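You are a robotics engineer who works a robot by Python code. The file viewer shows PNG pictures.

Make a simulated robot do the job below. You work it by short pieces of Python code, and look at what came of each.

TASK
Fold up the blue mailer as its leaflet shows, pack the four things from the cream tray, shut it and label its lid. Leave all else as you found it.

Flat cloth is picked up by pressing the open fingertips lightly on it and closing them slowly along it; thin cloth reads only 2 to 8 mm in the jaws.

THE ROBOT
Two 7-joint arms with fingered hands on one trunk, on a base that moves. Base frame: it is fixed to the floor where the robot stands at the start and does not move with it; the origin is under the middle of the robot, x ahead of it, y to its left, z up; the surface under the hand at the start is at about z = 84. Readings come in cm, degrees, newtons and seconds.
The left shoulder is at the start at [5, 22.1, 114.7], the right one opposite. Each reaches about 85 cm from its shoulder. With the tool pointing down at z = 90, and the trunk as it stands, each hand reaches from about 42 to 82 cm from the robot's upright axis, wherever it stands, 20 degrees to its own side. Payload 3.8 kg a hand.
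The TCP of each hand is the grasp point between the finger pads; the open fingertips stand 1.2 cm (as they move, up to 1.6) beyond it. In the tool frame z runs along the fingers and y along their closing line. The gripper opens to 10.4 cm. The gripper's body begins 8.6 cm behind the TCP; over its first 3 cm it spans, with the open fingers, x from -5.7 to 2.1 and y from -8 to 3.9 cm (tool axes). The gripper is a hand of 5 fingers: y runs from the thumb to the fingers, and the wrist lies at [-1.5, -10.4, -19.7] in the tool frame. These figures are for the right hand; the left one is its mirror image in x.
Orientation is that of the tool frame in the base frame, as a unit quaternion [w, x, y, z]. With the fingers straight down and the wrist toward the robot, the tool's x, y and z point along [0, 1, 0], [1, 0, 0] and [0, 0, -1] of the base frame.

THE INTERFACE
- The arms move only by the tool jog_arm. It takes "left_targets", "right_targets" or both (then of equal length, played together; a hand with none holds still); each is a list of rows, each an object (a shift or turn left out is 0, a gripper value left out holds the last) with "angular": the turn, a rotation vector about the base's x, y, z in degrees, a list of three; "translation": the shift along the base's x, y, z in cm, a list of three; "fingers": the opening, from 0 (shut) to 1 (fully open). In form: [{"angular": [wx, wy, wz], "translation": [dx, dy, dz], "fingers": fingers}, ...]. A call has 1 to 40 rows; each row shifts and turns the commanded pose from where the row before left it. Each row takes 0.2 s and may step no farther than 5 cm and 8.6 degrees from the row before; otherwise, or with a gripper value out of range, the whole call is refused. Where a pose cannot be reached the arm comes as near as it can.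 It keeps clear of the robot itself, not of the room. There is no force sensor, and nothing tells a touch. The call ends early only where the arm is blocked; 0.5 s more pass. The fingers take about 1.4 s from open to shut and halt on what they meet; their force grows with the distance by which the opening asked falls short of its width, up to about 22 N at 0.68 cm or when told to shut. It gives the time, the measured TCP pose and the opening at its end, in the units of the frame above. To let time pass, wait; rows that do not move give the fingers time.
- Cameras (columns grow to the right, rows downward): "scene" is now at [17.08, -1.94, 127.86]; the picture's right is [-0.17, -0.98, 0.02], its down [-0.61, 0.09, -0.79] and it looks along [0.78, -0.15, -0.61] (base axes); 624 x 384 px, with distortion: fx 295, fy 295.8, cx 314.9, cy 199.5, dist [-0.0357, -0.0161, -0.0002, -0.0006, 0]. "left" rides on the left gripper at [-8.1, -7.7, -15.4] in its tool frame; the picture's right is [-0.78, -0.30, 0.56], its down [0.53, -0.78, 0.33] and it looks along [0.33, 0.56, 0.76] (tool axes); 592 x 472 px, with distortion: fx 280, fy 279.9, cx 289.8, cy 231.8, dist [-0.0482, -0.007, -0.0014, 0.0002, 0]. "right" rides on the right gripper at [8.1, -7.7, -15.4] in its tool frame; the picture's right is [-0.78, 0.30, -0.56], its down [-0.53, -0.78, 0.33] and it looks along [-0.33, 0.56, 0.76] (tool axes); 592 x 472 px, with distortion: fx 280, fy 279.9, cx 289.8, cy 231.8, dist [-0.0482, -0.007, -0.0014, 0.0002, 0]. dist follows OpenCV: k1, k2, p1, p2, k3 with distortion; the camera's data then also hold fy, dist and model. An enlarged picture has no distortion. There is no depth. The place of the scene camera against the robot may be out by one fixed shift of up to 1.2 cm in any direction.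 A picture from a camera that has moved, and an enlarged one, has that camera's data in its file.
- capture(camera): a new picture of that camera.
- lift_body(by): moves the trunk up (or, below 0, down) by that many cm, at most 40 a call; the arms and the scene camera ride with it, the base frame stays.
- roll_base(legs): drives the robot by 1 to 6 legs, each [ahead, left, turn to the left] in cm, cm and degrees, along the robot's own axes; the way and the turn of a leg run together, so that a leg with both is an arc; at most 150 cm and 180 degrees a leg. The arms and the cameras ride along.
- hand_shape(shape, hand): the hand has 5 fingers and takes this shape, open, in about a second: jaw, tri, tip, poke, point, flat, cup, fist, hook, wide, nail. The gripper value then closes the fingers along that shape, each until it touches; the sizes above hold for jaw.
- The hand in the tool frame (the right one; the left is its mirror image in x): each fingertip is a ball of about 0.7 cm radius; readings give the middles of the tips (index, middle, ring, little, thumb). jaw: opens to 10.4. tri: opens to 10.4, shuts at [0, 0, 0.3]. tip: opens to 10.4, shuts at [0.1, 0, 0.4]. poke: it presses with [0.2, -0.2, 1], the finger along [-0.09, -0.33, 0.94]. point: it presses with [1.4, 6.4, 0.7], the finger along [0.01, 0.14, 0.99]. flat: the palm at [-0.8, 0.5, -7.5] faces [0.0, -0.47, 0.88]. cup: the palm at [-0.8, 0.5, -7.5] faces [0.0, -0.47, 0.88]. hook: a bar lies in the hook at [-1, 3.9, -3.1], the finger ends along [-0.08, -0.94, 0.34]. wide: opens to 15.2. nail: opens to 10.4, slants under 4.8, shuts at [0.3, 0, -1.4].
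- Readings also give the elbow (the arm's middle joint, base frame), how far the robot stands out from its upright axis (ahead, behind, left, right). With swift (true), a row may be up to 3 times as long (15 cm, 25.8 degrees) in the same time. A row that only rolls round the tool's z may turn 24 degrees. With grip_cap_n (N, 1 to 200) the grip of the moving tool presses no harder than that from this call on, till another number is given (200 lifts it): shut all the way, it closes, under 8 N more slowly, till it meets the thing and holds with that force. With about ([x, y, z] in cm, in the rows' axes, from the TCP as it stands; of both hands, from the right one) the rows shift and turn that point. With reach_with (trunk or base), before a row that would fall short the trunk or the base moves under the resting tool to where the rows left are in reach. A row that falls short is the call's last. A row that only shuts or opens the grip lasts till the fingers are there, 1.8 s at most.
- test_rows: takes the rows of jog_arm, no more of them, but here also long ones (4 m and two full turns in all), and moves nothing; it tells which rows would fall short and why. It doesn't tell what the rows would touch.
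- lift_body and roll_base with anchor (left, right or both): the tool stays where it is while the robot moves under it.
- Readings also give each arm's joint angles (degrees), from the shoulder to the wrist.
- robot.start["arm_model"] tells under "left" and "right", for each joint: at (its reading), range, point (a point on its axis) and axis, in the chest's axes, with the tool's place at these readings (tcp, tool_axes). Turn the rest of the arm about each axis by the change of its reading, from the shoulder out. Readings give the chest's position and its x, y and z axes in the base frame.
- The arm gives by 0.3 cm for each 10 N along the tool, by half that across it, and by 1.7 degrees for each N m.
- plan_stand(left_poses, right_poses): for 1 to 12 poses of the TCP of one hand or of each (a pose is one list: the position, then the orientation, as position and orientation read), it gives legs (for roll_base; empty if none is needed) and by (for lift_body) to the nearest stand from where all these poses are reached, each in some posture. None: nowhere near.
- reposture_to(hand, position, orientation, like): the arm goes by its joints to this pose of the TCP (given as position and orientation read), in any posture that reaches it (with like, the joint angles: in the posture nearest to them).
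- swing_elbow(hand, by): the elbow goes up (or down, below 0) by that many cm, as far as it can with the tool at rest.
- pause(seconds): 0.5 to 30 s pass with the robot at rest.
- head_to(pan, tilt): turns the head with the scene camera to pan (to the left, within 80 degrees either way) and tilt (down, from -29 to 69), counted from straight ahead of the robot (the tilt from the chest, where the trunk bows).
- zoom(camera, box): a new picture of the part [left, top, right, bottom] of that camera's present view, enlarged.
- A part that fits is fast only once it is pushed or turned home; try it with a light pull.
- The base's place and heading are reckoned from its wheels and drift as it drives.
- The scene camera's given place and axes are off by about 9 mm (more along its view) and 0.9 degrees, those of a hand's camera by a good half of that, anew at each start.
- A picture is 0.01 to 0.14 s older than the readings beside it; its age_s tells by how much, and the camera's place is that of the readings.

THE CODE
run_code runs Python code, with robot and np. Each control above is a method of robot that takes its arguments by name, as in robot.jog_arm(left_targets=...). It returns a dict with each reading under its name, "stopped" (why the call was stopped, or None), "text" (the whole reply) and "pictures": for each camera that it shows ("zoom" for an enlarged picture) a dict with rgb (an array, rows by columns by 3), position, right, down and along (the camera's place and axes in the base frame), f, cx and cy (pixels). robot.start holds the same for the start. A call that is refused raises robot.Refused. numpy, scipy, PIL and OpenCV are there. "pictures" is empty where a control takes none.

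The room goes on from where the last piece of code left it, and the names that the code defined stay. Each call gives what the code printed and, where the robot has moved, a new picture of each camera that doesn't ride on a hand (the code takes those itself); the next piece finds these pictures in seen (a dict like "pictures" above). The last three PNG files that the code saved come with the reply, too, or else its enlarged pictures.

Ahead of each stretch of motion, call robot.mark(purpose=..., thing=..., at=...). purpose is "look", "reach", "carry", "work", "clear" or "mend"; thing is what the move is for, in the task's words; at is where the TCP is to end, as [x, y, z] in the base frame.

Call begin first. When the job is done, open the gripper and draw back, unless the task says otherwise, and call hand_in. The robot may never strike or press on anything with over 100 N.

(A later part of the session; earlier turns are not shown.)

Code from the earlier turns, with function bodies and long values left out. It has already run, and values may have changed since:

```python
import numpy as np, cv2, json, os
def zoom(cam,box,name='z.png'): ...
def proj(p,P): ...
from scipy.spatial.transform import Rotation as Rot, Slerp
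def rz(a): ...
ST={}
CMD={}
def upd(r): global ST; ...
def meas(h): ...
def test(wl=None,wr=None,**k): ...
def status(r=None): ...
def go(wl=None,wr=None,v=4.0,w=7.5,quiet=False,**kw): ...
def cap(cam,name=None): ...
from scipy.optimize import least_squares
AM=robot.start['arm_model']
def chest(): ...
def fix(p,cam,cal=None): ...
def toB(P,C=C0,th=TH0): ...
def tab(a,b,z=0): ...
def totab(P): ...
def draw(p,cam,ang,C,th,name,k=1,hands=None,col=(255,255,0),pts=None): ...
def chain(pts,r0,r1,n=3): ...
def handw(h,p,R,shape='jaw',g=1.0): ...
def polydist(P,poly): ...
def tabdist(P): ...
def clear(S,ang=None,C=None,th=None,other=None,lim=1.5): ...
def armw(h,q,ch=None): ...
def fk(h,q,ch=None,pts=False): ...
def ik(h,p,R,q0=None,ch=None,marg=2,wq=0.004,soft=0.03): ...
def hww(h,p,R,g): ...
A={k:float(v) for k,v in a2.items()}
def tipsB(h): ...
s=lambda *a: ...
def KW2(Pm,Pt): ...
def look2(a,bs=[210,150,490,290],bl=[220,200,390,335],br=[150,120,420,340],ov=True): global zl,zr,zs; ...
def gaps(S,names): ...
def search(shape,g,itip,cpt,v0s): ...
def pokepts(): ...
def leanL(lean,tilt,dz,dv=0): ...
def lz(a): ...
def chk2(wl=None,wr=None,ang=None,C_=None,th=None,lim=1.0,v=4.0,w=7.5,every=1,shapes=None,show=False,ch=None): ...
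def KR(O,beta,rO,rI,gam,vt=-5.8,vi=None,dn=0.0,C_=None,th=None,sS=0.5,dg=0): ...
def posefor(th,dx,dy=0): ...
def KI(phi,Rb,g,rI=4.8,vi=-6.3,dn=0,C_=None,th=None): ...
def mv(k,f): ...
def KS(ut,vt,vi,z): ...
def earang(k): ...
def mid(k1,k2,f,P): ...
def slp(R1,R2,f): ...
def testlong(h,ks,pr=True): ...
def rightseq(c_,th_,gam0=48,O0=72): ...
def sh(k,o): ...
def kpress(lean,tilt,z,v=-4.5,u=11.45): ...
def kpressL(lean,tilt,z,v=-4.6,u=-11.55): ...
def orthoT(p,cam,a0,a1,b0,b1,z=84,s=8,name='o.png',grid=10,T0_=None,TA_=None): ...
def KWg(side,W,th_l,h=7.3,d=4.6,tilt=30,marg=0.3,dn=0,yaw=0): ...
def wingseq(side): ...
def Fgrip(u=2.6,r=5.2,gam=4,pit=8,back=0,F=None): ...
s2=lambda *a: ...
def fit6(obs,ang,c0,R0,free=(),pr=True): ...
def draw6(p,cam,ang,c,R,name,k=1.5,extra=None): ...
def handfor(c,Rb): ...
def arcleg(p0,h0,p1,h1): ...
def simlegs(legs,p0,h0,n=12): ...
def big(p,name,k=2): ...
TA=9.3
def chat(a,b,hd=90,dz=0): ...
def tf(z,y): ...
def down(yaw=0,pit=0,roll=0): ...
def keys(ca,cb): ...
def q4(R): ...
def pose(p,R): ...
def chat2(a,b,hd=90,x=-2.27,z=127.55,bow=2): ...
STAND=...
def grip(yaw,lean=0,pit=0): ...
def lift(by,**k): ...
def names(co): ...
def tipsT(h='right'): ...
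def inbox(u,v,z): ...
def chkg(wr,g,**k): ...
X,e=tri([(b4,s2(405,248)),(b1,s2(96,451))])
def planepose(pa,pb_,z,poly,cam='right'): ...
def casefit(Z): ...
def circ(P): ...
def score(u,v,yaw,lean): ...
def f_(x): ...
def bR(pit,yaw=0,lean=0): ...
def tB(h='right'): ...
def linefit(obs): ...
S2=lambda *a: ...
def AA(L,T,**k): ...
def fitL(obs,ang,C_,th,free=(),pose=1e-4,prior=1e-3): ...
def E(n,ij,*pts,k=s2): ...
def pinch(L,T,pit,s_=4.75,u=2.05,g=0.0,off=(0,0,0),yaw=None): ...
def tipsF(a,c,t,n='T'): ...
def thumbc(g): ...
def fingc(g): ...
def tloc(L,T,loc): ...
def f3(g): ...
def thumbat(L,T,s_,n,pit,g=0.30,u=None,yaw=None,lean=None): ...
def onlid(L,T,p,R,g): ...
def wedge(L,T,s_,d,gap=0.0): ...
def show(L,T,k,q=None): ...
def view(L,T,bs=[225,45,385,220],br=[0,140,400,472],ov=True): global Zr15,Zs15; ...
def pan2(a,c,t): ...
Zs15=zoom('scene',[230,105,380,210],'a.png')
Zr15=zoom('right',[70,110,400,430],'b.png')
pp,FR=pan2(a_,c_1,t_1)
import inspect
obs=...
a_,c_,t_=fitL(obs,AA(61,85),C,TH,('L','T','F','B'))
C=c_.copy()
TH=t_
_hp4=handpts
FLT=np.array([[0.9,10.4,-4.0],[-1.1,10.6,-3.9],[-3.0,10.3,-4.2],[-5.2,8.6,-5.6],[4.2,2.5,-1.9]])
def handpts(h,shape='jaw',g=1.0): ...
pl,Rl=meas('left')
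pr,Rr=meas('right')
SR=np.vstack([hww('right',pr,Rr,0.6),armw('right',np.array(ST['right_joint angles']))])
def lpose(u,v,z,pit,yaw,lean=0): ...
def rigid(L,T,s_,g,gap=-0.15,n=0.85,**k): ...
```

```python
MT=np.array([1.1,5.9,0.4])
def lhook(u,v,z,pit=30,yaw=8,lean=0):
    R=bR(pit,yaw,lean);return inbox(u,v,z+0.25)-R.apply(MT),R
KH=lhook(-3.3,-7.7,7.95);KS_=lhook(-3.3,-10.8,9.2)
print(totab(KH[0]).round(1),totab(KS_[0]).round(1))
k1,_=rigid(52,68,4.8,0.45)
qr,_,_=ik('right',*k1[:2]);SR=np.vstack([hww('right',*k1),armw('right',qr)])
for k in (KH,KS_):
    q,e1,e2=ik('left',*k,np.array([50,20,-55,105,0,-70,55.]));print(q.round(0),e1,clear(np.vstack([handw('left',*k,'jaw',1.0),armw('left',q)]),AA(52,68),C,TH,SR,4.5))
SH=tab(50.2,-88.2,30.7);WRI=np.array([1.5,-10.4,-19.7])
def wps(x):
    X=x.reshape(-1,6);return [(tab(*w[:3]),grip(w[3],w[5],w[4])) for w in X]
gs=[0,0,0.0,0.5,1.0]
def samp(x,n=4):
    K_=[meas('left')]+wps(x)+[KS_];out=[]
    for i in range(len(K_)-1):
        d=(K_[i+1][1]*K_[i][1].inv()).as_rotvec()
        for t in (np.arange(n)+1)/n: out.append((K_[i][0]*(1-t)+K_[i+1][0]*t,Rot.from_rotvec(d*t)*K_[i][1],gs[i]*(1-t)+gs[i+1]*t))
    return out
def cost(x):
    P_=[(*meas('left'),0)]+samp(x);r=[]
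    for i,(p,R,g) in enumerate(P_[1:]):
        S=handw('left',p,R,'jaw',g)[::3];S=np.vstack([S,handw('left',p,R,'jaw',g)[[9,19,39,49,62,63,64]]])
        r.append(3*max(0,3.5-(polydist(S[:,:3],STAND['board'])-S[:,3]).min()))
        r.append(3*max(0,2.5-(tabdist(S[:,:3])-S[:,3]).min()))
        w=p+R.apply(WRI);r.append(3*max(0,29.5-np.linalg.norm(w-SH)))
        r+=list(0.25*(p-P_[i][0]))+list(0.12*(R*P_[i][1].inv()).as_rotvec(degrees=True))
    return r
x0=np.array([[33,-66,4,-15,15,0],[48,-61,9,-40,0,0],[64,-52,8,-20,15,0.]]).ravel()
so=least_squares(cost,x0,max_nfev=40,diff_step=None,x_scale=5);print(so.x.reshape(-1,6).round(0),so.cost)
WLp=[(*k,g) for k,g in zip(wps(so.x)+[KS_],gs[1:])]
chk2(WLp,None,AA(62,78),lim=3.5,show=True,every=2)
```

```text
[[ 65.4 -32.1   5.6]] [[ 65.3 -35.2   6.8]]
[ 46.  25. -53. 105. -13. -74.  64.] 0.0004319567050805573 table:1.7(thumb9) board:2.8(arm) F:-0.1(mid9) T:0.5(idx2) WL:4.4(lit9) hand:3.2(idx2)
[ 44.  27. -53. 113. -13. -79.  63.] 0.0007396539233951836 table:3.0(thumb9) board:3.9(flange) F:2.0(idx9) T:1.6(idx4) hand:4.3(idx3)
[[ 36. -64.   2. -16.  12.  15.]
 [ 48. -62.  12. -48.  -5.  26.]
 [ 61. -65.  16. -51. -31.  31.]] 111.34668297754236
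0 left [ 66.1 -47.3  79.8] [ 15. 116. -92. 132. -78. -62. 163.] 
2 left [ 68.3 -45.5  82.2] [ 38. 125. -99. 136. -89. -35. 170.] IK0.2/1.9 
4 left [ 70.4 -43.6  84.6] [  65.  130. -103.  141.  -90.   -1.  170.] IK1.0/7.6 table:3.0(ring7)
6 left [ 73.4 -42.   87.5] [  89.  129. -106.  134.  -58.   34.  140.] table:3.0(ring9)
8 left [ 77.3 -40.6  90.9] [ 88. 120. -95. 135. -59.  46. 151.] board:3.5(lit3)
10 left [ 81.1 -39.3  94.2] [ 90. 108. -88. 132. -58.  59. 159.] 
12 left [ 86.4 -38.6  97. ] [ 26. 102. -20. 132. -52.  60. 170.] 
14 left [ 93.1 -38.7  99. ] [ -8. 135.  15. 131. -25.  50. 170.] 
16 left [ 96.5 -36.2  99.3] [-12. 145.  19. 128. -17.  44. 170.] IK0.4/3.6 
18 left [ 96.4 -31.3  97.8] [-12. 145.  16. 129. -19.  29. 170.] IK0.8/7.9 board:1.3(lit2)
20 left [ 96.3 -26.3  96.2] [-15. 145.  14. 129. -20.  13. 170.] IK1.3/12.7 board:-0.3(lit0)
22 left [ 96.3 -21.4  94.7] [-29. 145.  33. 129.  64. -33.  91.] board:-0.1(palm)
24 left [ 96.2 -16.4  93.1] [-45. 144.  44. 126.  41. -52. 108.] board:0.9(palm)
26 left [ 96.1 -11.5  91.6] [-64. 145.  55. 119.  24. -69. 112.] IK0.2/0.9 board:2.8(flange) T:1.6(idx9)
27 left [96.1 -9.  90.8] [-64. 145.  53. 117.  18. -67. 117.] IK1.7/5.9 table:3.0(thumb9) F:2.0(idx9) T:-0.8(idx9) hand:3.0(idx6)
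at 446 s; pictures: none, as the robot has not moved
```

```python
J0=np.array(ST['left_joint angles'],float);ch=chest()
KS_=lhook(-3.3,-12.0,9.0)
Jf,_,_=ik('left',*KS_,np.array([44,27,-53,113,-13,-79,63.]));print(Jf.round(0))
rg=np.array(AM['left']['range'])
from scipy.interpolate import CubicSpline
def jpath(x,n=24):
    Q_=np.vstack([J0,x.reshape(-1,7),Jf]);return CubicSpline(np.linspace(0,1,len(Q_)),Q_,bc_type='natural')(np.linspace(0,1,n+1))
H0=handpts('left','jaw',0.0);H1=handpts('left','jaw',1.0);sel=[4,9,19,29,34,39,30,45,49,58,61,62,63,64]
def jcost(x):
    Q_=jpath(x,16);r=[];pv=None
    for i,q in enumerate(Q_):
        p,R,P=fk('left',q,ch,True);g=np.clip((i/16-0.7)/0.3,0,1);Hh=(H0*(1-g)+H1*g)[sel]
        S=np.vstack([np.c_[R.apply(Hh[:,:3])+p,Hh[:,3]],chain([P[5],P[3]],3.2,4.5,6)])
        r.append(4*max(0,4.0-(polydist(S[:,:3],STAND['board'])-S[:,3]).min()))
        r.append(4*max(0,2.8-(tabdist(S[:,:3])-S[:,3]).min()))
        r+=list(0.5*np.maximum(0,np.maximum(rg[:,0]+9-q,q-rg[:,1]+9)))
        r.append(2*max(0,-74-totab(S[:14,:3])[:,1].min())*(i>6))
        if pv is not None: r+=list(0.35*(p-pv[0]))+list(0.1*(R*pv[1].inv()).as_rotvec(degrees=True))+list(0.08*(q-Q_[i-1]))
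        pv=(p,R)
    return r
best=None
for x0 in ([40,100,-90,130,-50,-70,140, 55,60,-75,130,0,-70,80],[50,100,-90,130,-40,-30,140, 50,60,-50,130,20,-50,60],[20,70,-70,134,-30,-80,110, 30,40,-40,134,30,-80,30]):
    so=least_squares(jcost,np.array(x0,float),max_nfev=30,x_scale=10);print(so.x.reshape(-1,7).round(0),round(so.cost,1))
    if best is None or so.cost<best.cost: best=so
for i,q in enumerate(jpath(best.x,12)):
    p,R,P=fk('left',q,ch,True);g=np.clip((i/12-0.7)/0.3,0,1);S=np.vstack([handw('left',p,R,'jaw',g),armw('left',q)])
    print(i,totab(p).round(0),(rz(-TA)*R).as_matrix()[:,2].round(2),q.round(0),'elb',totab(P[3]).round(0),'cam',totab(S[64,:3]).round(0),clear(S,None,lim=5))
```

```text
[ 43.  28. -53. 115. -14. -80.  64.]
[[ 49. 144. -62. 134.  17.   4. 127.]
 [104.  85. -68. 137.  36. -51.  75.]] 130.3
[[ 63. 103. -98. 136. -37.  28. 128.]
 [ 51.  65. -79. 135. -12. -18.  85.]] 55.3
[[ 26.  79. -89. 125. -19. -65. 122.]
 [ 45. -11. -17. 114. -14. -96.  24.]] 538.2
0 [[ 28. -69.  -5.]] [-0.08  0.51 -0.85] [ 15. 110. -95. 130. -75. -70. 159.] elb [[ 22. -89.  38.]] cam [[ 39. -83.   4.]] 
1 [[ 33. -68. -10.]] [ 0.09  0.21 -0.97] [ 31. 111. -97. 131. -65. -37. 153.] elb [[ 22. -92.  37.]] cam [[ 41. -79.   5.]] 
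2 [[ 41. -68. -10.]] [ 0.32 -0.06 -0.95] [ 45. 110. -99. 133. -55.  -7. 146.] elb [[ 22. -93.  36.]] cam [[ 43. -76.   9.]] table:4.3(mid0)
3 [[ 48. -69.  -5.]] [ 0.47 -0.24 -0.85] [ 57. 108. -99. 134. -46.  16. 138.] elb [[ 21. -93.  34.]] cam [[ 44. -75.  13.]] table:2.8(lit0) board:4.5(lit0)
4 [[ 54. -69.  -0.]] [ 0.55 -0.32 -0.77] [ 63. 103. -98. 136. -37.  28. 128.] elb [[ 21. -92.  32.]] cam [[ 45. -74.  17.]] table:2.4(lit3) board:4.4(lit2) brf:5.0(lit2)
5 [[ 60. -67.   3.]] [ 0.6  -0.28 -0.75] [ 64.  96. -95. 137. -28.  28. 117.] elb [[ 21. -89.  30.]] cam [[ 48. -74.  18.]] table:2.9(lit7) board:4.5(lit3)
6 [[ 65. -64.   4.]] [ 0.65 -0.15 -0.75] [ 61.  86. -91. 137. -21.  17. 106.] elb [[ 21. -84.  28.]] cam [[ 52. -73.  17.]] table:2.8(lit9) board:3.9(lit1)
7 [[ 69. -59.   5.]] [ 0.65  0.05 -0.76] [ 56.  76. -85. 136. -16.   0.  95.] elb [[ 23. -81.  24.]] cam [[ 58. -72.  16.]] table:3.3(thumb9) board:4.1(palm)
8 [[ 72. -54.   4.]] [ 0.58  0.24 -0.78] [ 51.  65. -79. 135. -12. -18.  85.] elb [[ 25. -78.  20.]] cam [[ 64. -70.  14.]] table:3.1(thumb9) board:4.2(palm)
9 [[ 73. -49.   5.]] [ 0.45  0.41 -0.79] [ 47.  55. -72. 131. -10. -36.  77.] elb [[ 28. -76.  16.]] cam [[ 69. -66.  14.]] table:2.8(thumb9) board:4.3(flange)
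10 [[ 71. -43.   6.]] [ 0.29  0.52 -0.81] [ 45.  46. -66. 126. -11. -51.  72.] elb [[ 31. -74.  13.]] cam [[ 72. -61.  14.]] table:2.8(thumb9) board:4.0(flange)
11 [[ 69. -39.   6.]] [ 0.11  0.55 -0.83] [ 44.  37. -60. 121. -12. -66.  67.] elb [[ 35. -73.  11.]] cam [[ 74. -56.  15.]] table:3.0(thumb9) board:3.9(flange)
12 [[ 65. -36.   7.]] [-0.05  0.5  -0.87] [ 43.  28. -53. 115. -14. -80.  64.] elb [[ 39. -72.   9.]] cam [[ 75. -51.  17.]] table:2.8(thumb9) board:3.9(flange)
at 446 s; pictures: none, as the robot has not moved
```

```python
QS=jpath(best.x,12);WLp=[];WRp=[]
k0,_=rigid(57,72,4.6,0.47)
pr,Rr,gr=CMD['right']
def lerp(k,k2,t): return (k[0]*(1-t)+k2[0]*t,Rot.from_rotvec((k2[1]*k[1].inv()).as_rotvec()*t)*k[1],k[2]*(1-t)+k2[2]*t)
for i,q in enumerate(QS[1:],1):
    p,R=fk('left',q,ch);g=float(np.clip((i/12-0.5)/0.45,0,1));WLp.append((p,R,g))
    WRp.append(None if i<5 else lerp((pr,Rr,gr),k0,(i-4)/3) if i<=7 else lerp(k0,k1,min(1,(i-7)/3)))
WLp[-1]=(*KS_,1.0)
chk2(WLp,WRp,lambda i,n:AA(62,78) if i<n*0.6 else AA(52,68),lim=2.6,v=4.5,w=8.3,every=2)
rt=test(WLp,WRp,v=4.5,w=8.3)
print(pr.round(2),k0[0].round(2),k1[0].round(2))
```

```text
0 right [97.8  2.9 96.9]  L:0.1(mid9) T:-0.6(thumb9)
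2 right [97.8  2.9 96.9]  L:0.1(mid9) T:-0.6(thumb9)
4 right [97.8  2.9 96.9]  L:0.1(mid9) T:-0.6(thumb9)
6 right [97.8  2.9 96.9]  L:0.1(mid9) T:-0.6(thumb9)
8 right [97.8  2.9 96.9]  L:0.1(mid9) T:-0.6(thumb9)
10 left [ 88.7 -44.4  82. ]  table:2.4(lit2)
10 right [97.8  2.9 96.9]  L:0.1(mid9) T:-0.6(thumb9)
12 left [ 93.2 -42.7  85.3]  table:2.4(lit3)
12 right [97.8  2.8 97.1]  L:0.2(mid9) T:-0.3(thumb9)
14 left [ 98.  -39.4  87.7]  table:2.4(lit9)
14 right [97.9  2.5 97.5]  L:0.4(mid9) T:0.3(thumb9)
16 right [97.9  2.2 98. ]  L:0.6(mid9) T:0.8(thumb9)
18 left [105.  -29.4  88.5]  table:2.4(thumb9)
18 right [98.   2.1 98.4]  L:-0.8(idx9) T:-0.6(thumb9)
20 left [105.7 -24.   88.6]  table:1.8(thumb9)
20 right [97.9  2.2 98.9]  L:-0.6(mid9) T:-0.6(thumb9)
22 left [104.5 -18.7  89.1]  table:1.8(thumb9)
22 right [97.9  2.2 99.4]  L:-0.3(mid9) T:-0.2(thumb9)
24 left [101.7 -14.2  90. ]  table:2.2(thumb9)
24 right [97.9  2.3 99.6]  L:-0.2(mid9) T:0.0(thumb9)
26 left [ 98.1 -11.2  90.5]  table:2.6(thumb9)
26 right [97.9  2.3 99.6]  L:-0.2(mid9) T:0.0(thumb9)
27 left [ 96.2 -10.2  90.6] [ 70.  38. -82. 115.  -1. -82.  86.] 
27 right [97.9  2.3 99.6] [100.   3. -83.  50.  62. -70.  52.] L:-0.2(mid9) T:0.0(thumb9)
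28 rows: every row is in reach
left fingertips at the last pose, as now bent (base frame): [[96.8, -9.5, 90.6], [95.1, -10.1, 90.5], [93.6, -10.6, 90.9], [92.2, -11.3, 92.0], [96.2, -10.4, 90.4]]
right fingertips at the last pose, as now bent (base frame): [[96.8, 6.5, 98.8], [98.3, 7.6, 99.0], [99.9, 7.3, 99.3], [101.5, 7.7, 100.7], [98.7, -2.9, 99.2]]
[97.77  2.95 96.87] [97.95  2.1  98.21] [97.93  2.27 99.59]
at 449 s; pictures: scene
```

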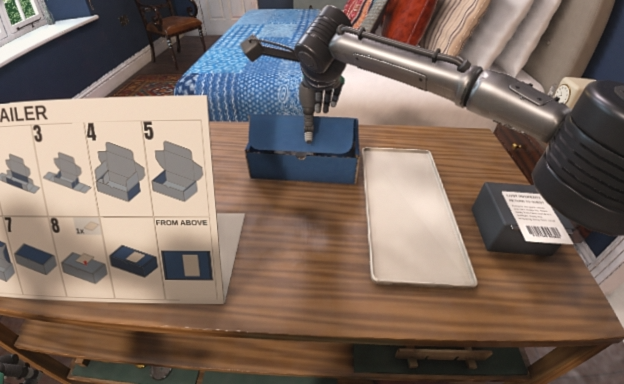

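```python
for j in (6,8,10,11):
    p,R,g=WLp[j];out=[]
    for q0 in ([25,10,-25,115,0,-70,30],[45,35,-55,120,-10,-60,65],[70,50,-85,120,0,-60,95],[85,70,-110,120,-10,-40,130],[95,85,-125,120,-20,-30,160]):
        q,e1,e2=ik('left',p,R,np.array(q0,float));S=armw('left',q)
        out.append((int(totab(fk('left',q,ch,True)[2][3])[0,2]),round(float((polydist(S[:,:3],STAND['board'])-S[:,3]).min()),1),round(e1,1)))
    print(j,out)
for yaw in (8,14):
    p,R=lhook(-3.3,-7.7,7.95,30,yaw);out=[]
    for q0 in ([25,10,-25,115,0,-70,30],[45,35,-55,120,-10,-60,65],[70,50,-85,120,0,-60,95],[85,70,-110,120,-10,-40,130],[95,85,-125,120,-20,-30,160]):
        q,e1,e2=ik('left',p,R,np.array(q0,float));S=armw('left',q)
        out.append((int(totab(fk('left',q,ch,True)[2][3])[0,2]),round(float((polydist(S[:,:3],STAND['board'])-S[:,3]).min()),1),round(e1,1)))
    print('final',yaw,out)
```

```text
6 [(2, 9.7, np.float64(0.0)), (24, 9.7, np.float64(0.0)), (24, 9.7, np.float64(0.0)), (24, 9.7, np.float64(0.0)), (24, 9.7, np.float64(0.0))]
8 [(5, 8.5, np.float64(0.0)), (13, 8.5, np.float64(0.0)), (20, 8.5, np.float64(0.0)), (26, 8.5, np.float64(0.0)), (30, 8.5, np.float64(0.0))]
10 [(2, 7.4, np.float64(0.0)), (10, 7.0, np.float64(0.0)), (20, 6.8, np.float64(0.0)), (27, 6.9, np.float64(0.0)), (32, 7.1, np.float64(0.0))]
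11 [(3, 7.0, np.float64(0.0)), (10, 5.8, np.float64(0.0)), (20, 5.6, np.float64(0.0)), (28, 5.8, np.float64(0.0)), (33, 6.2, np.float64(0.0))]
final 8 [(4, 4.1, np.float64(0.0)), (10, 2.7, np.float64(0.0)), (20, 2.4, np.float64(0.0)), (28, 2.7, np.float64(0.0)), (32, 3.1, np.float64(0.0))]
final 14 [(4, 5.1, np.float64(0.0)), (10, 3.1, np.float64(0.0)), (20, 2.8, np.float64(0.0)), (27, 3.3, np.float64(0.0)), (31, 3.8, np.float64(0.0))]
at 449 s; pictures: none, as the robot has not moved
```

```python
WL3=[]
for i,(p,R,g) in enumerate(WLp,1):
    dz=[0,0.5,0.5,0.5,0.6,0.8,0.8,1.0,1.0,0.8,0.4,0][i-1]
    WL3.append((p+[0,0,dz]+(rz(TA).apply([0,-0.5,0]) if 3<=i<=5 else 0),R,float(np.clip((i/12-0.58)/0.38,0,1))))
chk2(WL3,WRp,AA(52,68),lim=2.3,v=4.5,w=8.3,every=3)
robot.mark(purpose='reach',thing='front wall of the mailer, to hold it still',at=[float(x) for x in KS_[0]])
r=go(WL3,WRp,v=4.5,w=8.3)
view(52,68,[230,85,380,230],[70,110,400,430])
print(np.array(ST['right_fingertips']).round(2));print(tB().round(1));print(tB('left').round(1))
Lv=cap('left');draw(Lv,'left',AA(52,68),C,TH,'c.png',k=2)
```

```text
0 right [97.8  2.9 96.9]  L:-0.9(idx8) T:-0.9(thumb6)
3 right [97.8  2.9 96.9]  L:-0.9(idx8) T:-0.9(thumb6)
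6 right [97.8  2.9 96.9]  L:-0.9(idx8) T:-0.9(thumb6)
9 right [97.8  2.9 96.9]  L:-0.9(idx8) T:-0.9(thumb6)
12 right [97.8  2.8 97.1]  L:-0.8(idx8) T:-1.1(thumb6)
15 right [97.9  2.4 97.8]  L:-0.8(ring9) T:-0.8(thumb7)
18 right [98.   2.1 98.4]  L:-0.8(idx9) T:-0.6(thumb9)
21 right [97.9  2.2 99.1]  L:-0.5(mid9) T:-0.4(thumb9)
24 right [97.9  2.3 99.6]  L:-0.2(mid9) T:0.0(thumb9)
27 left [ 96.2 -10.2  90.6] [ 77.  38. -89. 115.   3. -82.  91.] 
27 right [97.9  2.3 99.6] [100.   3. -83.  50.  62. -70.  52.] L:-0.2(mid9) T:0.0(thumb9)
left [ 96.33 -10.22  90.7 ] err [ 0.08 -0.01  0.05] rot err [ 0.  -0.  -0.4] w 9.73 J [47.0, 30.8, -57.8, 115.2, -11.6, -80.2, 67.4] elb [74.16, -48.34, 94.92]
right [97.94  2.14 99.62] err [ 0.01 -0.13  0.03] rot err [ 0.1 -0.2  0.1] w 6.27 J [99.6, 3.7, -82.8, 50.6, 61.2, -70.1, 52.1] elb [127.63, -27.86, 115.79]
t 456.4 chest [112.23, -64.22, 115.11] base [112.43, -65.19, 99.1] stopped None
[[ 0.63  3.71  0.38]
 [-1.06  4.04  0.37]
 [-2.67  3.69 -0.01]
 [-4.23  3.97 -1.2 ]
 [ 0.05 -3.77  0.34]]
[[ 1.  -1.4 15. ]
 [ 2.7 -1.  14.9]
 [ 4.4 -1.3 15.1]
 [ 6.  -1.  16.2]
 [ 1.8 -8.8 15.1]]
[[ -1.5 -11.9   9.2]
 [ -3.2 -12.1   9.2]
 [ -4.8 -12.3   9.4]
 [ -6.2 -13.8  10.9]
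 [ -0.8 -22.1   3.4]]
at 458 s; pictures: scene, a.png, b.png, c.png
```

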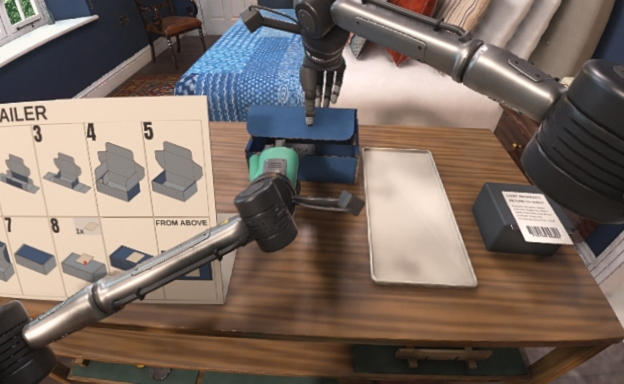

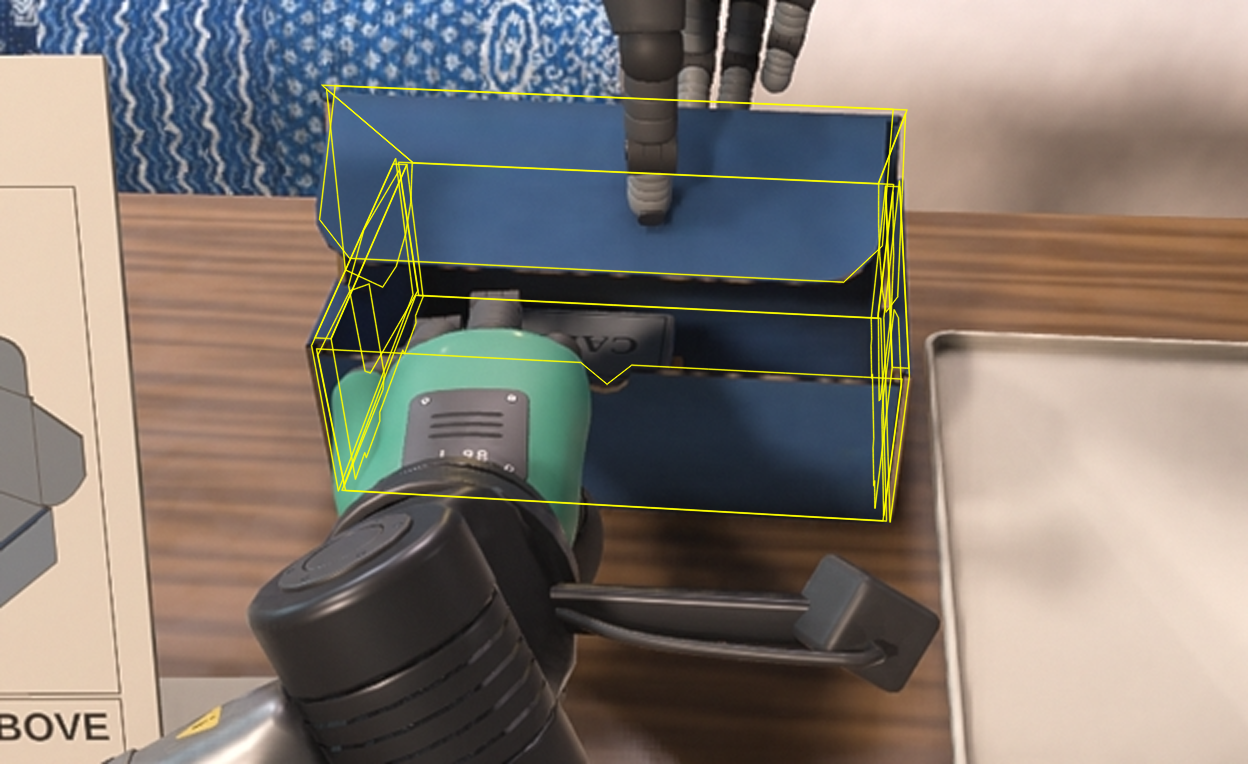

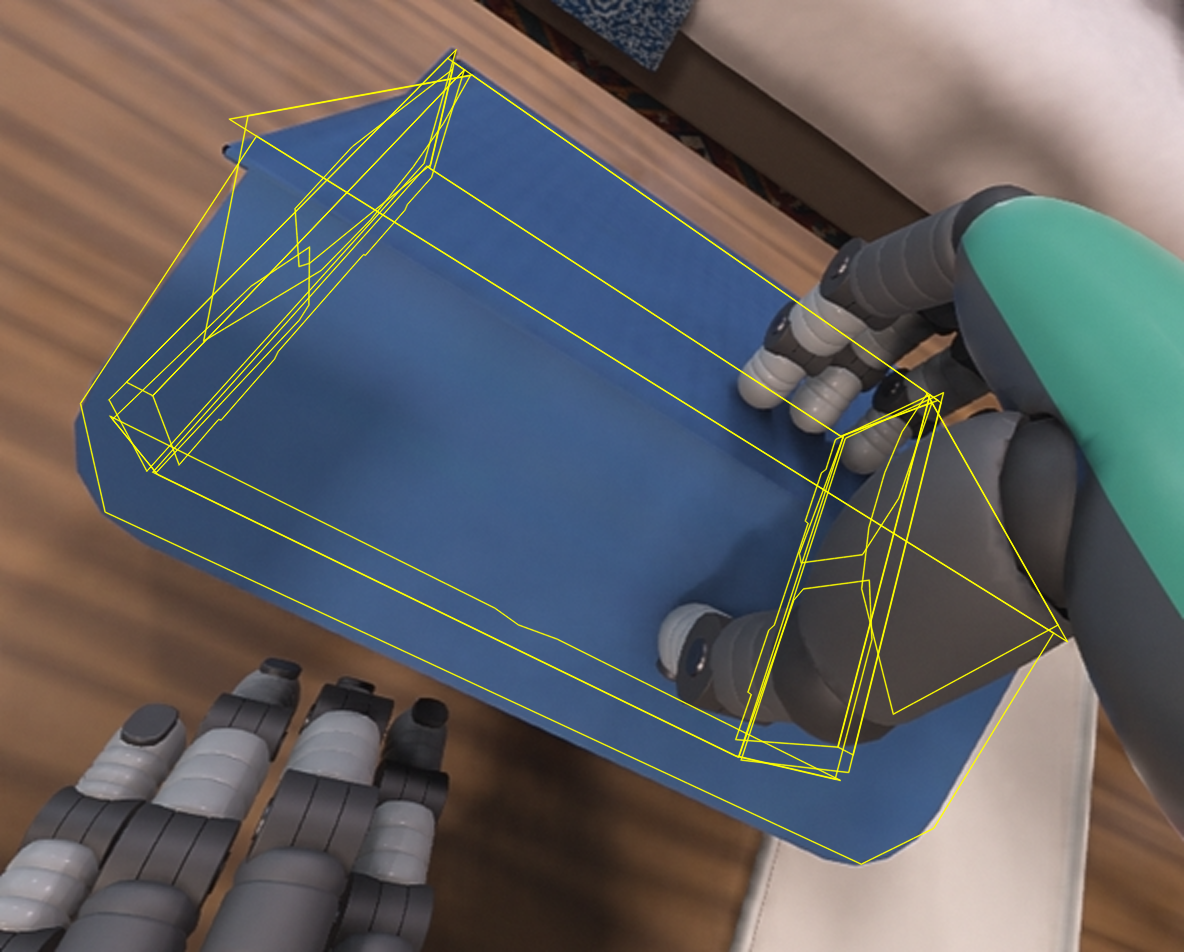

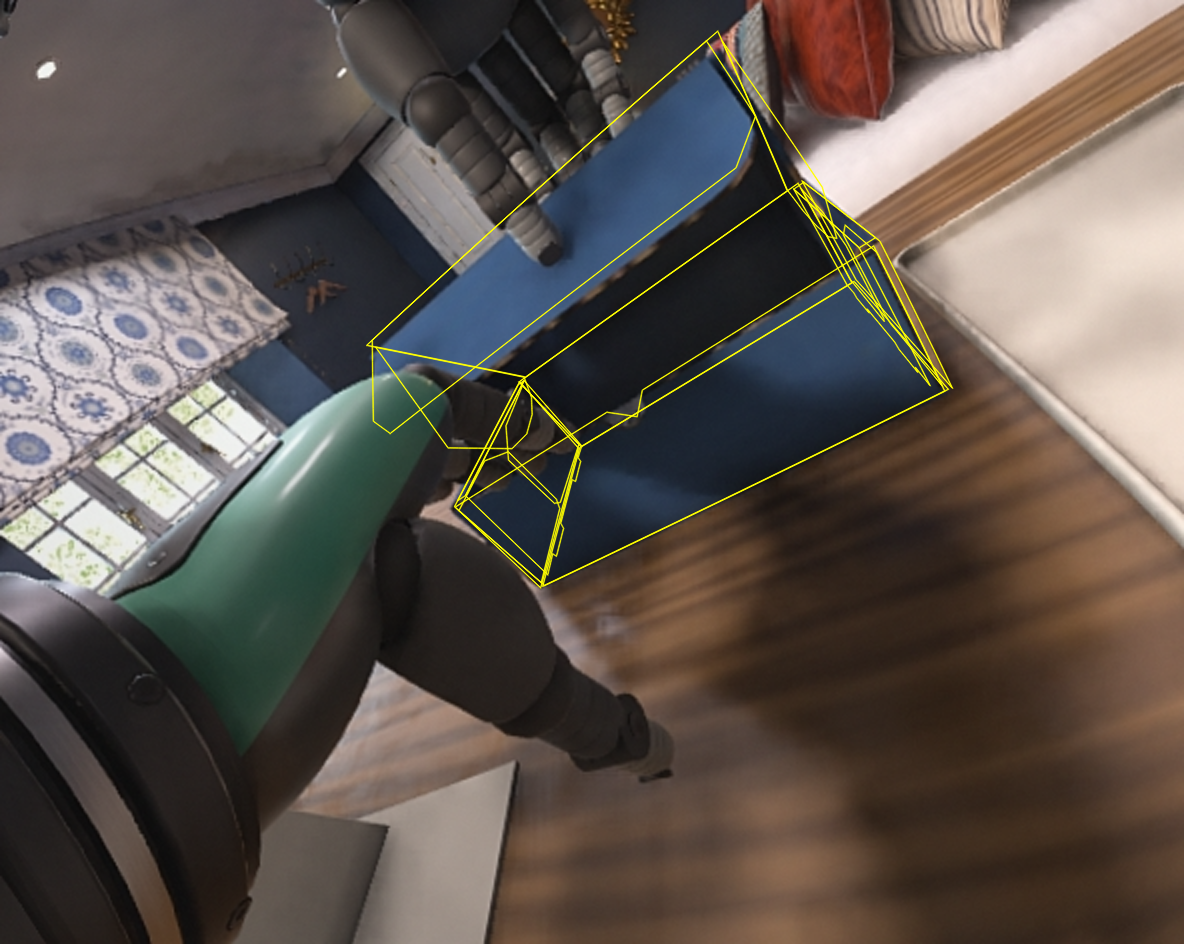

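```python
rr=robot.capture(camera='right');upd(rr);print(np.array(ST['right_fingertips']).round(2),ST['right_width'],ST['left_width'])
obs=[('scene',Zs15,E('Fo',0,(892,522))+E('Fo',2,(307,346))+E('Fo',6,(910,378))+E('To',(3,4),(420,261),(800,277))+E('L',3,(327,91))+E('L',2,(902,116))),
('right',Zr15,E('To',(3,4),(160,551),(400,663),(800,849))+E('L',3,(224,150))+E('Ko',(0,1),(500,316),(750,470))+E('Lo',(0,1),(600,160),(750,265))+E('Lo',(0,3),(300,125),(380,102)))]
a_,c_,t_=fitL(obs,AA(55,64),C,TH,('L','T','F','B'))
Lb=a_['L']+a_['B']-90
C_o,TH_o,A_o=C.copy(),TH,dict(A)
C=c_.copy();TH=t_;A.update(B=a_['B'])
pp,FR=pan2(a_,C,TH);p,R=meas('right');tips=p+R.apply(ST['right_fingertips'])
X=FR['L'][0].inv().apply(tips[:3]-pp['L'][2:].mean(0));print('fingers d,gap',np.c_[-X[:,1],-X[:,2]-0.95].round(2))
X=FR['T'][0].inv().apply(tips[4]-pp['T'][:2].mean(0));print('thumb s,n',X[1].round(2),(-X[2]-0.25).round(2))
print('tuck tip',toB(pp['To'][3:5].mean(0),C,TH).round(1))
ZL=zoom('left',[200,130,400,300],'c.png');draw(ZL,'left',a_,C,TH,'c.png',k=2)
```

```text
Traceback (most recent call last):
  File "code363", line 1, in <module>
    rr=robot.capture(camera='right');upd(rr);print(np.array(ST['right_fingertips']).round(2),ST['right_width'],ST['left_width'])
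                                                            ~~^^^^^^^^^^^^^^^^^^^^
KeyError: 'right_fingertips'
at 460 s; pictures: none, as the robot has not moved
```

```python
upd(r)
obs=[('scene',Zs15,E('Fo',0,(892,522))+E('Fo',2,(307,346))+E('Fo',6,(910,378))+E('To',(3,4),(420,261),(800,277))+E('L',3,(327,91))+E('L',2,(902,116))),
('right',Zr15,E('To',(3,4),(160,551),(400,663),(800,849))+E('L',3,(224,150))+E('Ko',(0,1),(500,316),(750,470))+E('Lo',(0,1),(600,160),(750,265))+E('Lo',(0,3),(300,125),(380,102)))]
a_,c_,t_=fitL(obs,AA(55,64),C,TH,('L','T','F','B'))
def contacts(a_,c_,t_):
    pp,FR=pan2(a_,c_,t_);p,R=meas('right');tips=p+R.apply(ST['right_fingertips'])
    X=FR['L'][0].inv().apply(tips[:3]-pp['L'][2:].mean(0));print('fingers d,gap',np.c_[-X[:,1],-X[:,2]-0.95].round(2).tolist())
    X=FR['T'][0].inv().apply(tips[4]-pp['T'][:2].mean(0));print('thumb s,n',X[1].round(2),(-X[2]-0.25).round(2))
    print('tuck tip',toB(pp['To'][3:5].mean(0),c_,t_).round(1),'F top',toB(pp['F'][2],c_,t_).round(1))
contacts(a_,c_,t_)
ZL=zoom('left',[200,130,400,300],'c.png');draw(ZL,'left',a_,c_,t_,'c.png',k=2)
Zr16=zoom('right',[70,110,400,430],'b.png');draw(Zr16,'right',a_,c_,t_,'b.png',k=2)
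```

```text
C [[ 67.5  -19.33   0.25]] th 7.8 {'L': 46.6, 'T': 65.8, 'F': 89.1, 'B': 96.2} Labs 52.8 res [-0.2  0.   0.6  0.2 -0.1 -0.1 -0.1 -0.1 -0.   0.2  0.4  0.1 -0.2 -0.1  0.   0.1 -0.1 -0.3 -0.3  0.1  0.   0.1  0.1]
fingers d,gap [[3.51, -0.09], [3.85, 0.03], [3.41, 0.05]]
thumb s,n 4.28 0.59
tuck tip [[ -0.  -11.   13.3]] F top [[-11.5  -7.9   7.5]]
at 463 s; pictures: c.png, b.png
```

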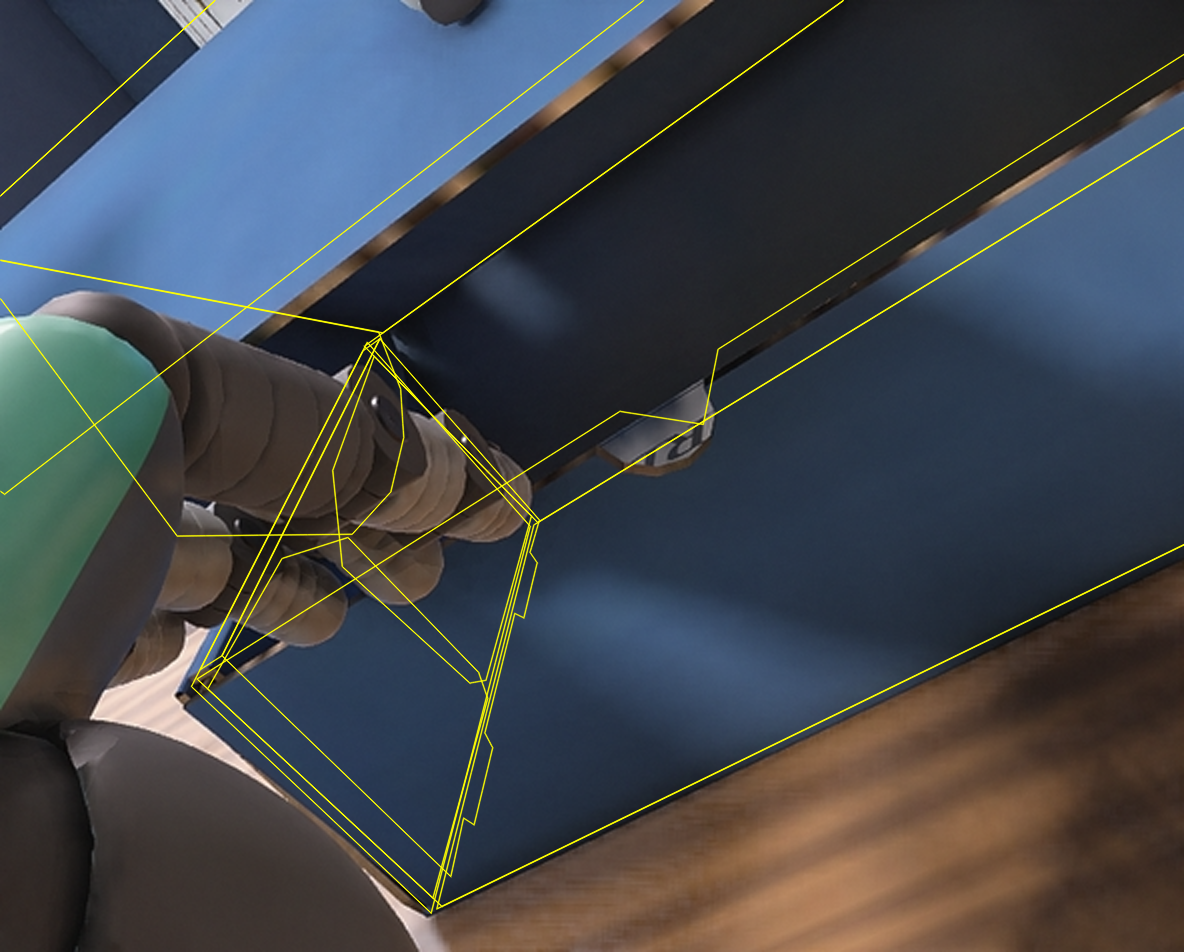

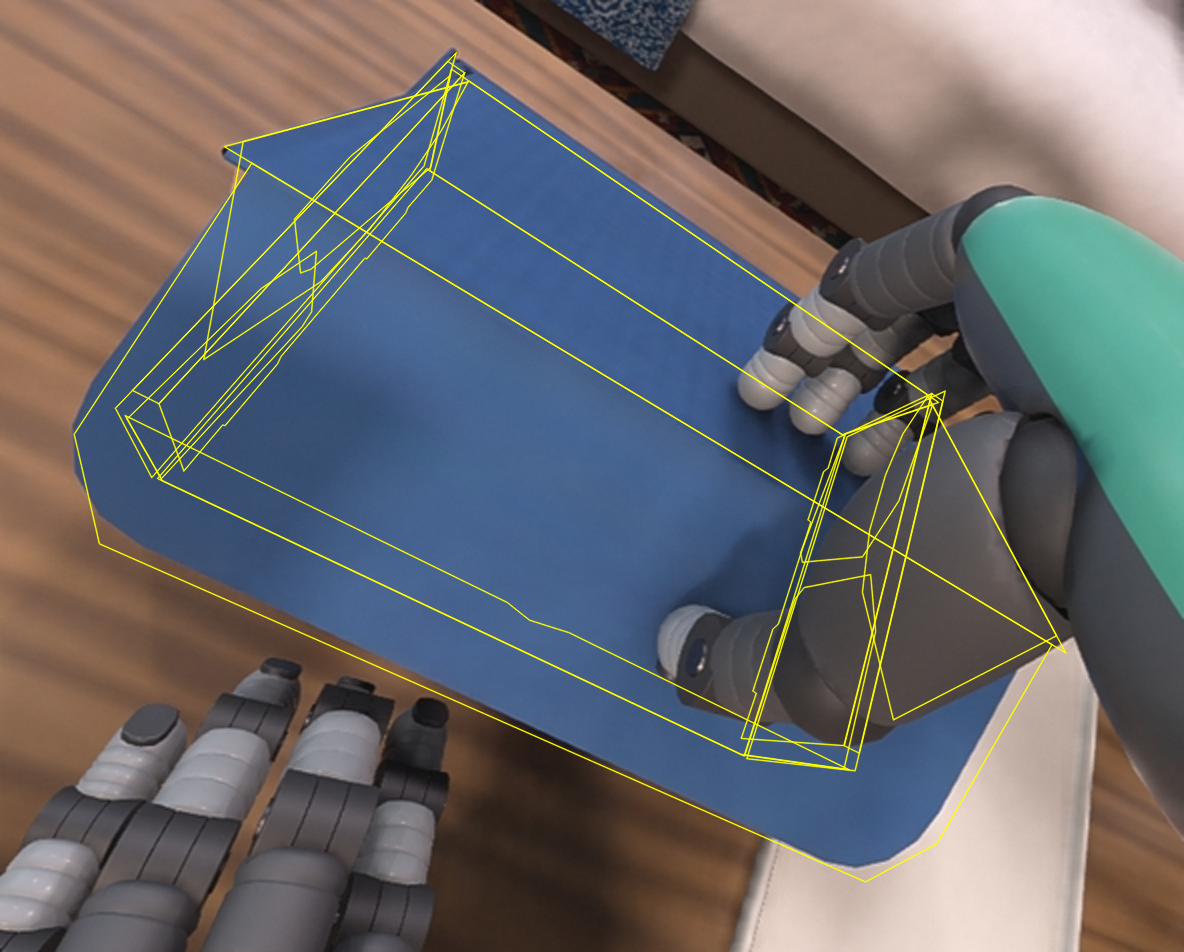

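```python
r=robot.pause(seconds=0.5);upd(r);status();print(CMD['right'][2],CMD['left'][2])
print(np.array(ST['right_fingertips']).round(2));print(np.array(ST['left_fingertips']).round(2))
contacts(a_,c_,t_)
p,R=meas('right');print(proj(fix(Zr16,'right'),p+R.apply(ST['right_fingertips']))*2)
p,R=meas('left');print(proj(fix(Zr16,'right'),p+R.apply(ST['left_fingertips']))*2)
```

```text
left [ 96.33 -10.2   90.69] err [0.08 0.01 0.04] rot err [ 0.  -0.  -0.4] w 9.73 J [47.0, 30.8, -57.8, 115.2, -11.6, -80.2, 67.4] elb [74.16, -48.34, 94.92]
right [97.93  2.19 99.6 ] err [-0.   -0.08  0.01] rot err [ 0.1 -0.2  0.1] w 5.2 J [99.6, 3.6, -82.8, 50.5, 61.2, -70.1, 52.0] elb [127.63, -27.86, 115.79]
t 465.2 chest [112.22, -64.19, 115.11] base [112.43, -65.19, 99.1] stopped None
0.45 1.0
[[ 0.53  3.13  0.41]
 [-1.03  3.3   0.42]
 [-2.81  2.85  0.11]
 [-4.23  2.92 -1.16]
 [-0.04 -3.6   0.37]]
[[-0.61  5.86  0.21]
 [ 1.12  5.91  0.24]
 [ 2.72  5.99  0.07]
 [ 4.3   5.63 -1.86]
 [ 0.04 -5.9   0.17]]
fingers d,gap [[3.12, -0.45], [3.33, -0.43], [2.87, -0.53]]
thumb s,n 4.11 0.44
tuck tip [[ -0.  -11.   13.3]] F top [[-11.5  -7.9   7.5]]
[[760.65 383.79]
 [807.89 409.97]
 [860.65 455.02]
 [932.91 468.48]
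 [685.61 650.29]]
[[ 411.34  739.09]
 [ 337.35  716.7 ]
 [ 262.89  697.97]
 [ 136.96  745.78]
 [ 142.11 1214.81]]
at 465 s; pictures: scene
```

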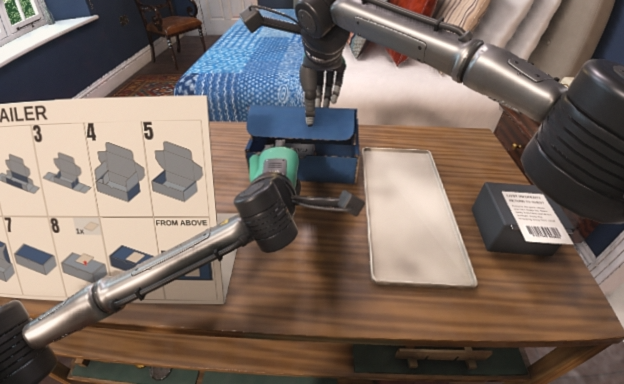

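```python
C=np.array([*((C[:2]+c_[:2])/2),C[2]]);TH=(TH+t_)/2;A.update(B=95.5,F=87)
G_=0.49
k1,pit=rigid(52,68,4.8,G_);print(pit)
KH0=lhook(-3.3,-8.1,8.7);KH=lhook(-3.3,-7.65,7.3)
qr=None
for L_,T_,s_ in [(52,68,4.8),(52,80,4.8),(52,90,4.7),(52,100,4.65),(52,108,4.6)]:
    k,pit=rigid(L_,T_,s_,G_);qr=show(L_,T_,k,qr);SR=np.vstack([hww('right',*k),armw('right',qr)])
    q,_,_=ik('left',*KH);print('   left:',clear(np.vstack([handw('left',*KH,'jaw',1.0),armw('left',q)]),AA(L_,T_),C,TH,SR,3))
wl=[(*KH0,1.0,3),(*KH,1.0,3)];wr=[(*k1,3),None]
rt=test(wl+[None],wr+[rigid(52,108,4.6,G_)[0]])
```

```text
-3.8753357551829577
52 68 g 0.49 [[ 1.8 -4.7 15.1]] [100.   1. -81.  44.  64. -71.  47.] 0.0 fing [[1.0, 4.6, -0.1], [2.8, 4.6, -0.2]] L:-0.2(mid9) T:0.0(thumb9)
   left: table:1.1(thumb9) board:2.6(arm) F:-0.5(mid8) T:1.1(idx2)
52 80 g 0.49 [[ 1.8 -4.3 14.5]] [ 99.   3. -83.  50.  60. -68.  52.] 0.0 fing [[1.0, 5.1, -0.1], [2.8, 5.2, -0.2]] L:-0.2(mid9) T:0.0(thumb9)
   left: table:1.1(thumb9) board:2.6(arm) F:-0.5(mid8) T:0.7(idx2)
52 90 g 0.49 [[ 1.8 -3.8 13.9]] [ 98.   3. -84.  50.  59. -67.  53.] 0.0 fing [[1.0, 5.8, -0.1], [2.8, 5.9, -0.2]] L:-0.2(mid9) T:0.0(thumb9)
   left: table:1.1(thumb9) board:2.6(arm) F:-0.5(mid8) T:0.3(idx3)
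52 100 g 0.49 [[ 1.8 -3.2 13.4]] [ 98.   3. -84.  48.  59. -65.  52.] 0.0 fing [[1.0, 6.6, -0.1], [2.8, 6.6, -0.2]] L:-0.2(mid9) T:0.0(thumb9)
   left: table:1.1(thumb9) board:2.6(arm) F:-0.5(mid8) T:0.7(idx4)
52 108 g 0.49 [[ 1.8 -2.6 13. ]] [ 97.   1. -84.  44.  59. -64.  50.] 0.0 fing [[1.0, 7.3, -0.1], [2.8, 7.3, -0.2]] L:-0.2(mid9) T:0.0(thumb9)
   left: table:1.1(thumb9) board:2.6(arm) F:-0.5(mid8) T:1.1(idx6)
7 rows: every row is in reach
left fingertips at the last pose, as now bent (base frame): [[95.0, -0.6, 91.7], [93.4, -1.1, 91.7], [91.8, -1.6, 92.0], [90.7, -3.3, 93.4], [97.2, -10.7, 85.8]]
right fingertips at the last pose, as now bent (base frame): [[96.5, 8.6, 97.0], [98.2, 8.8, 96.9], [99.9, 9.2, 97.1], [101.4, 9.2, 98.2], [98.4, 0.3, 96.9]]
at 467 s; pictures: scene
```

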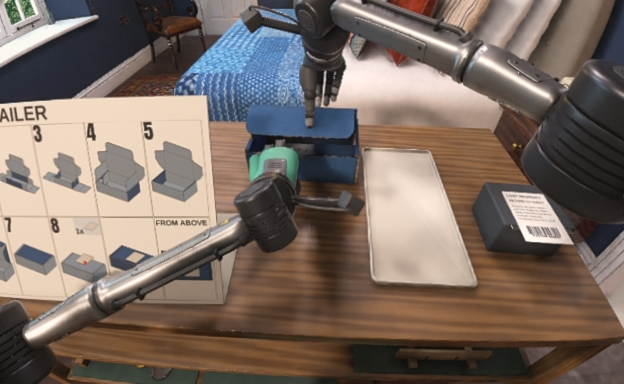

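```python
LF=50.5
k1,pit=rigid(LF,68,4.8,G_)
wl=[(*lhook(-3.3,-10.0,8.7),1.0,2),(*lhook(-3.3,-8.25,8.45),1.0,2),(*KH,1.0,3)];wr=[(*k1,2),None,None]
robot.mark(purpose='reach',thing='front wall of the mailer, to hold it still',at=[float(x) for x in KH[0]])
r=go(wl,wr)
view(LF,68,[230,85,380,230],[70,110,400,430])
ZL=zoom('left',[170,110,430,320],'c.png');draw(ZL,'left',AA(LF,68),C,TH,'c.png',k=2)
print(np.array(ST['right_fingertips']).round(2));print(np.array(ST['left_fingertips']).round(2));print(tB('left').round(1))
```

```text
left [95.74 -5.79 89.1 ] err [-0.1   0.1   0.15] rot err [ 0.1 -0.  -0.3] w 9.82 J [49.8, 27.0, -58.1, 104.3, -11.4, -74.2, 67.9] elb [75.8, -46.59, 95.5]
right [98.06  2.81 99.66] err [0.09 0.11 0.  ] rot err [-0.1 -0.  -0.2] w 7.54 J [100.3, -2.2, -80.5, 38.0, 65.5, -71.6, 44.1] elb [124.63, -28.98, 116.01]
t 469.4 chest [112.21, -64.21, 115.09] base [112.42, -65.19, 99.1] stopped None
[[ 0.58  4.5   0.36]
 [-1.02  4.45  0.42]
 [-2.81  4.45  0.01]
 [-4.31  4.53 -1.34]
 [-0.03 -4.63  0.29]]
[[-0.61  5.86  0.21]
 [ 1.08  5.98  0.37]
 [ 2.79  6.08 -0.04]
 [ 4.3   5.63 -1.86]
 [ 0.05 -5.93  0.19]]
[[ -1.6  -7.4   7.6]
 [ -3.3  -7.5   7.5]
 [ -5.   -7.8   7.9]
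 [ -6.3  -9.3   9.3]
 [ -0.9 -17.6   1.7]]
at 469 s; pictures: scene, a.png, b.png, c.png
```

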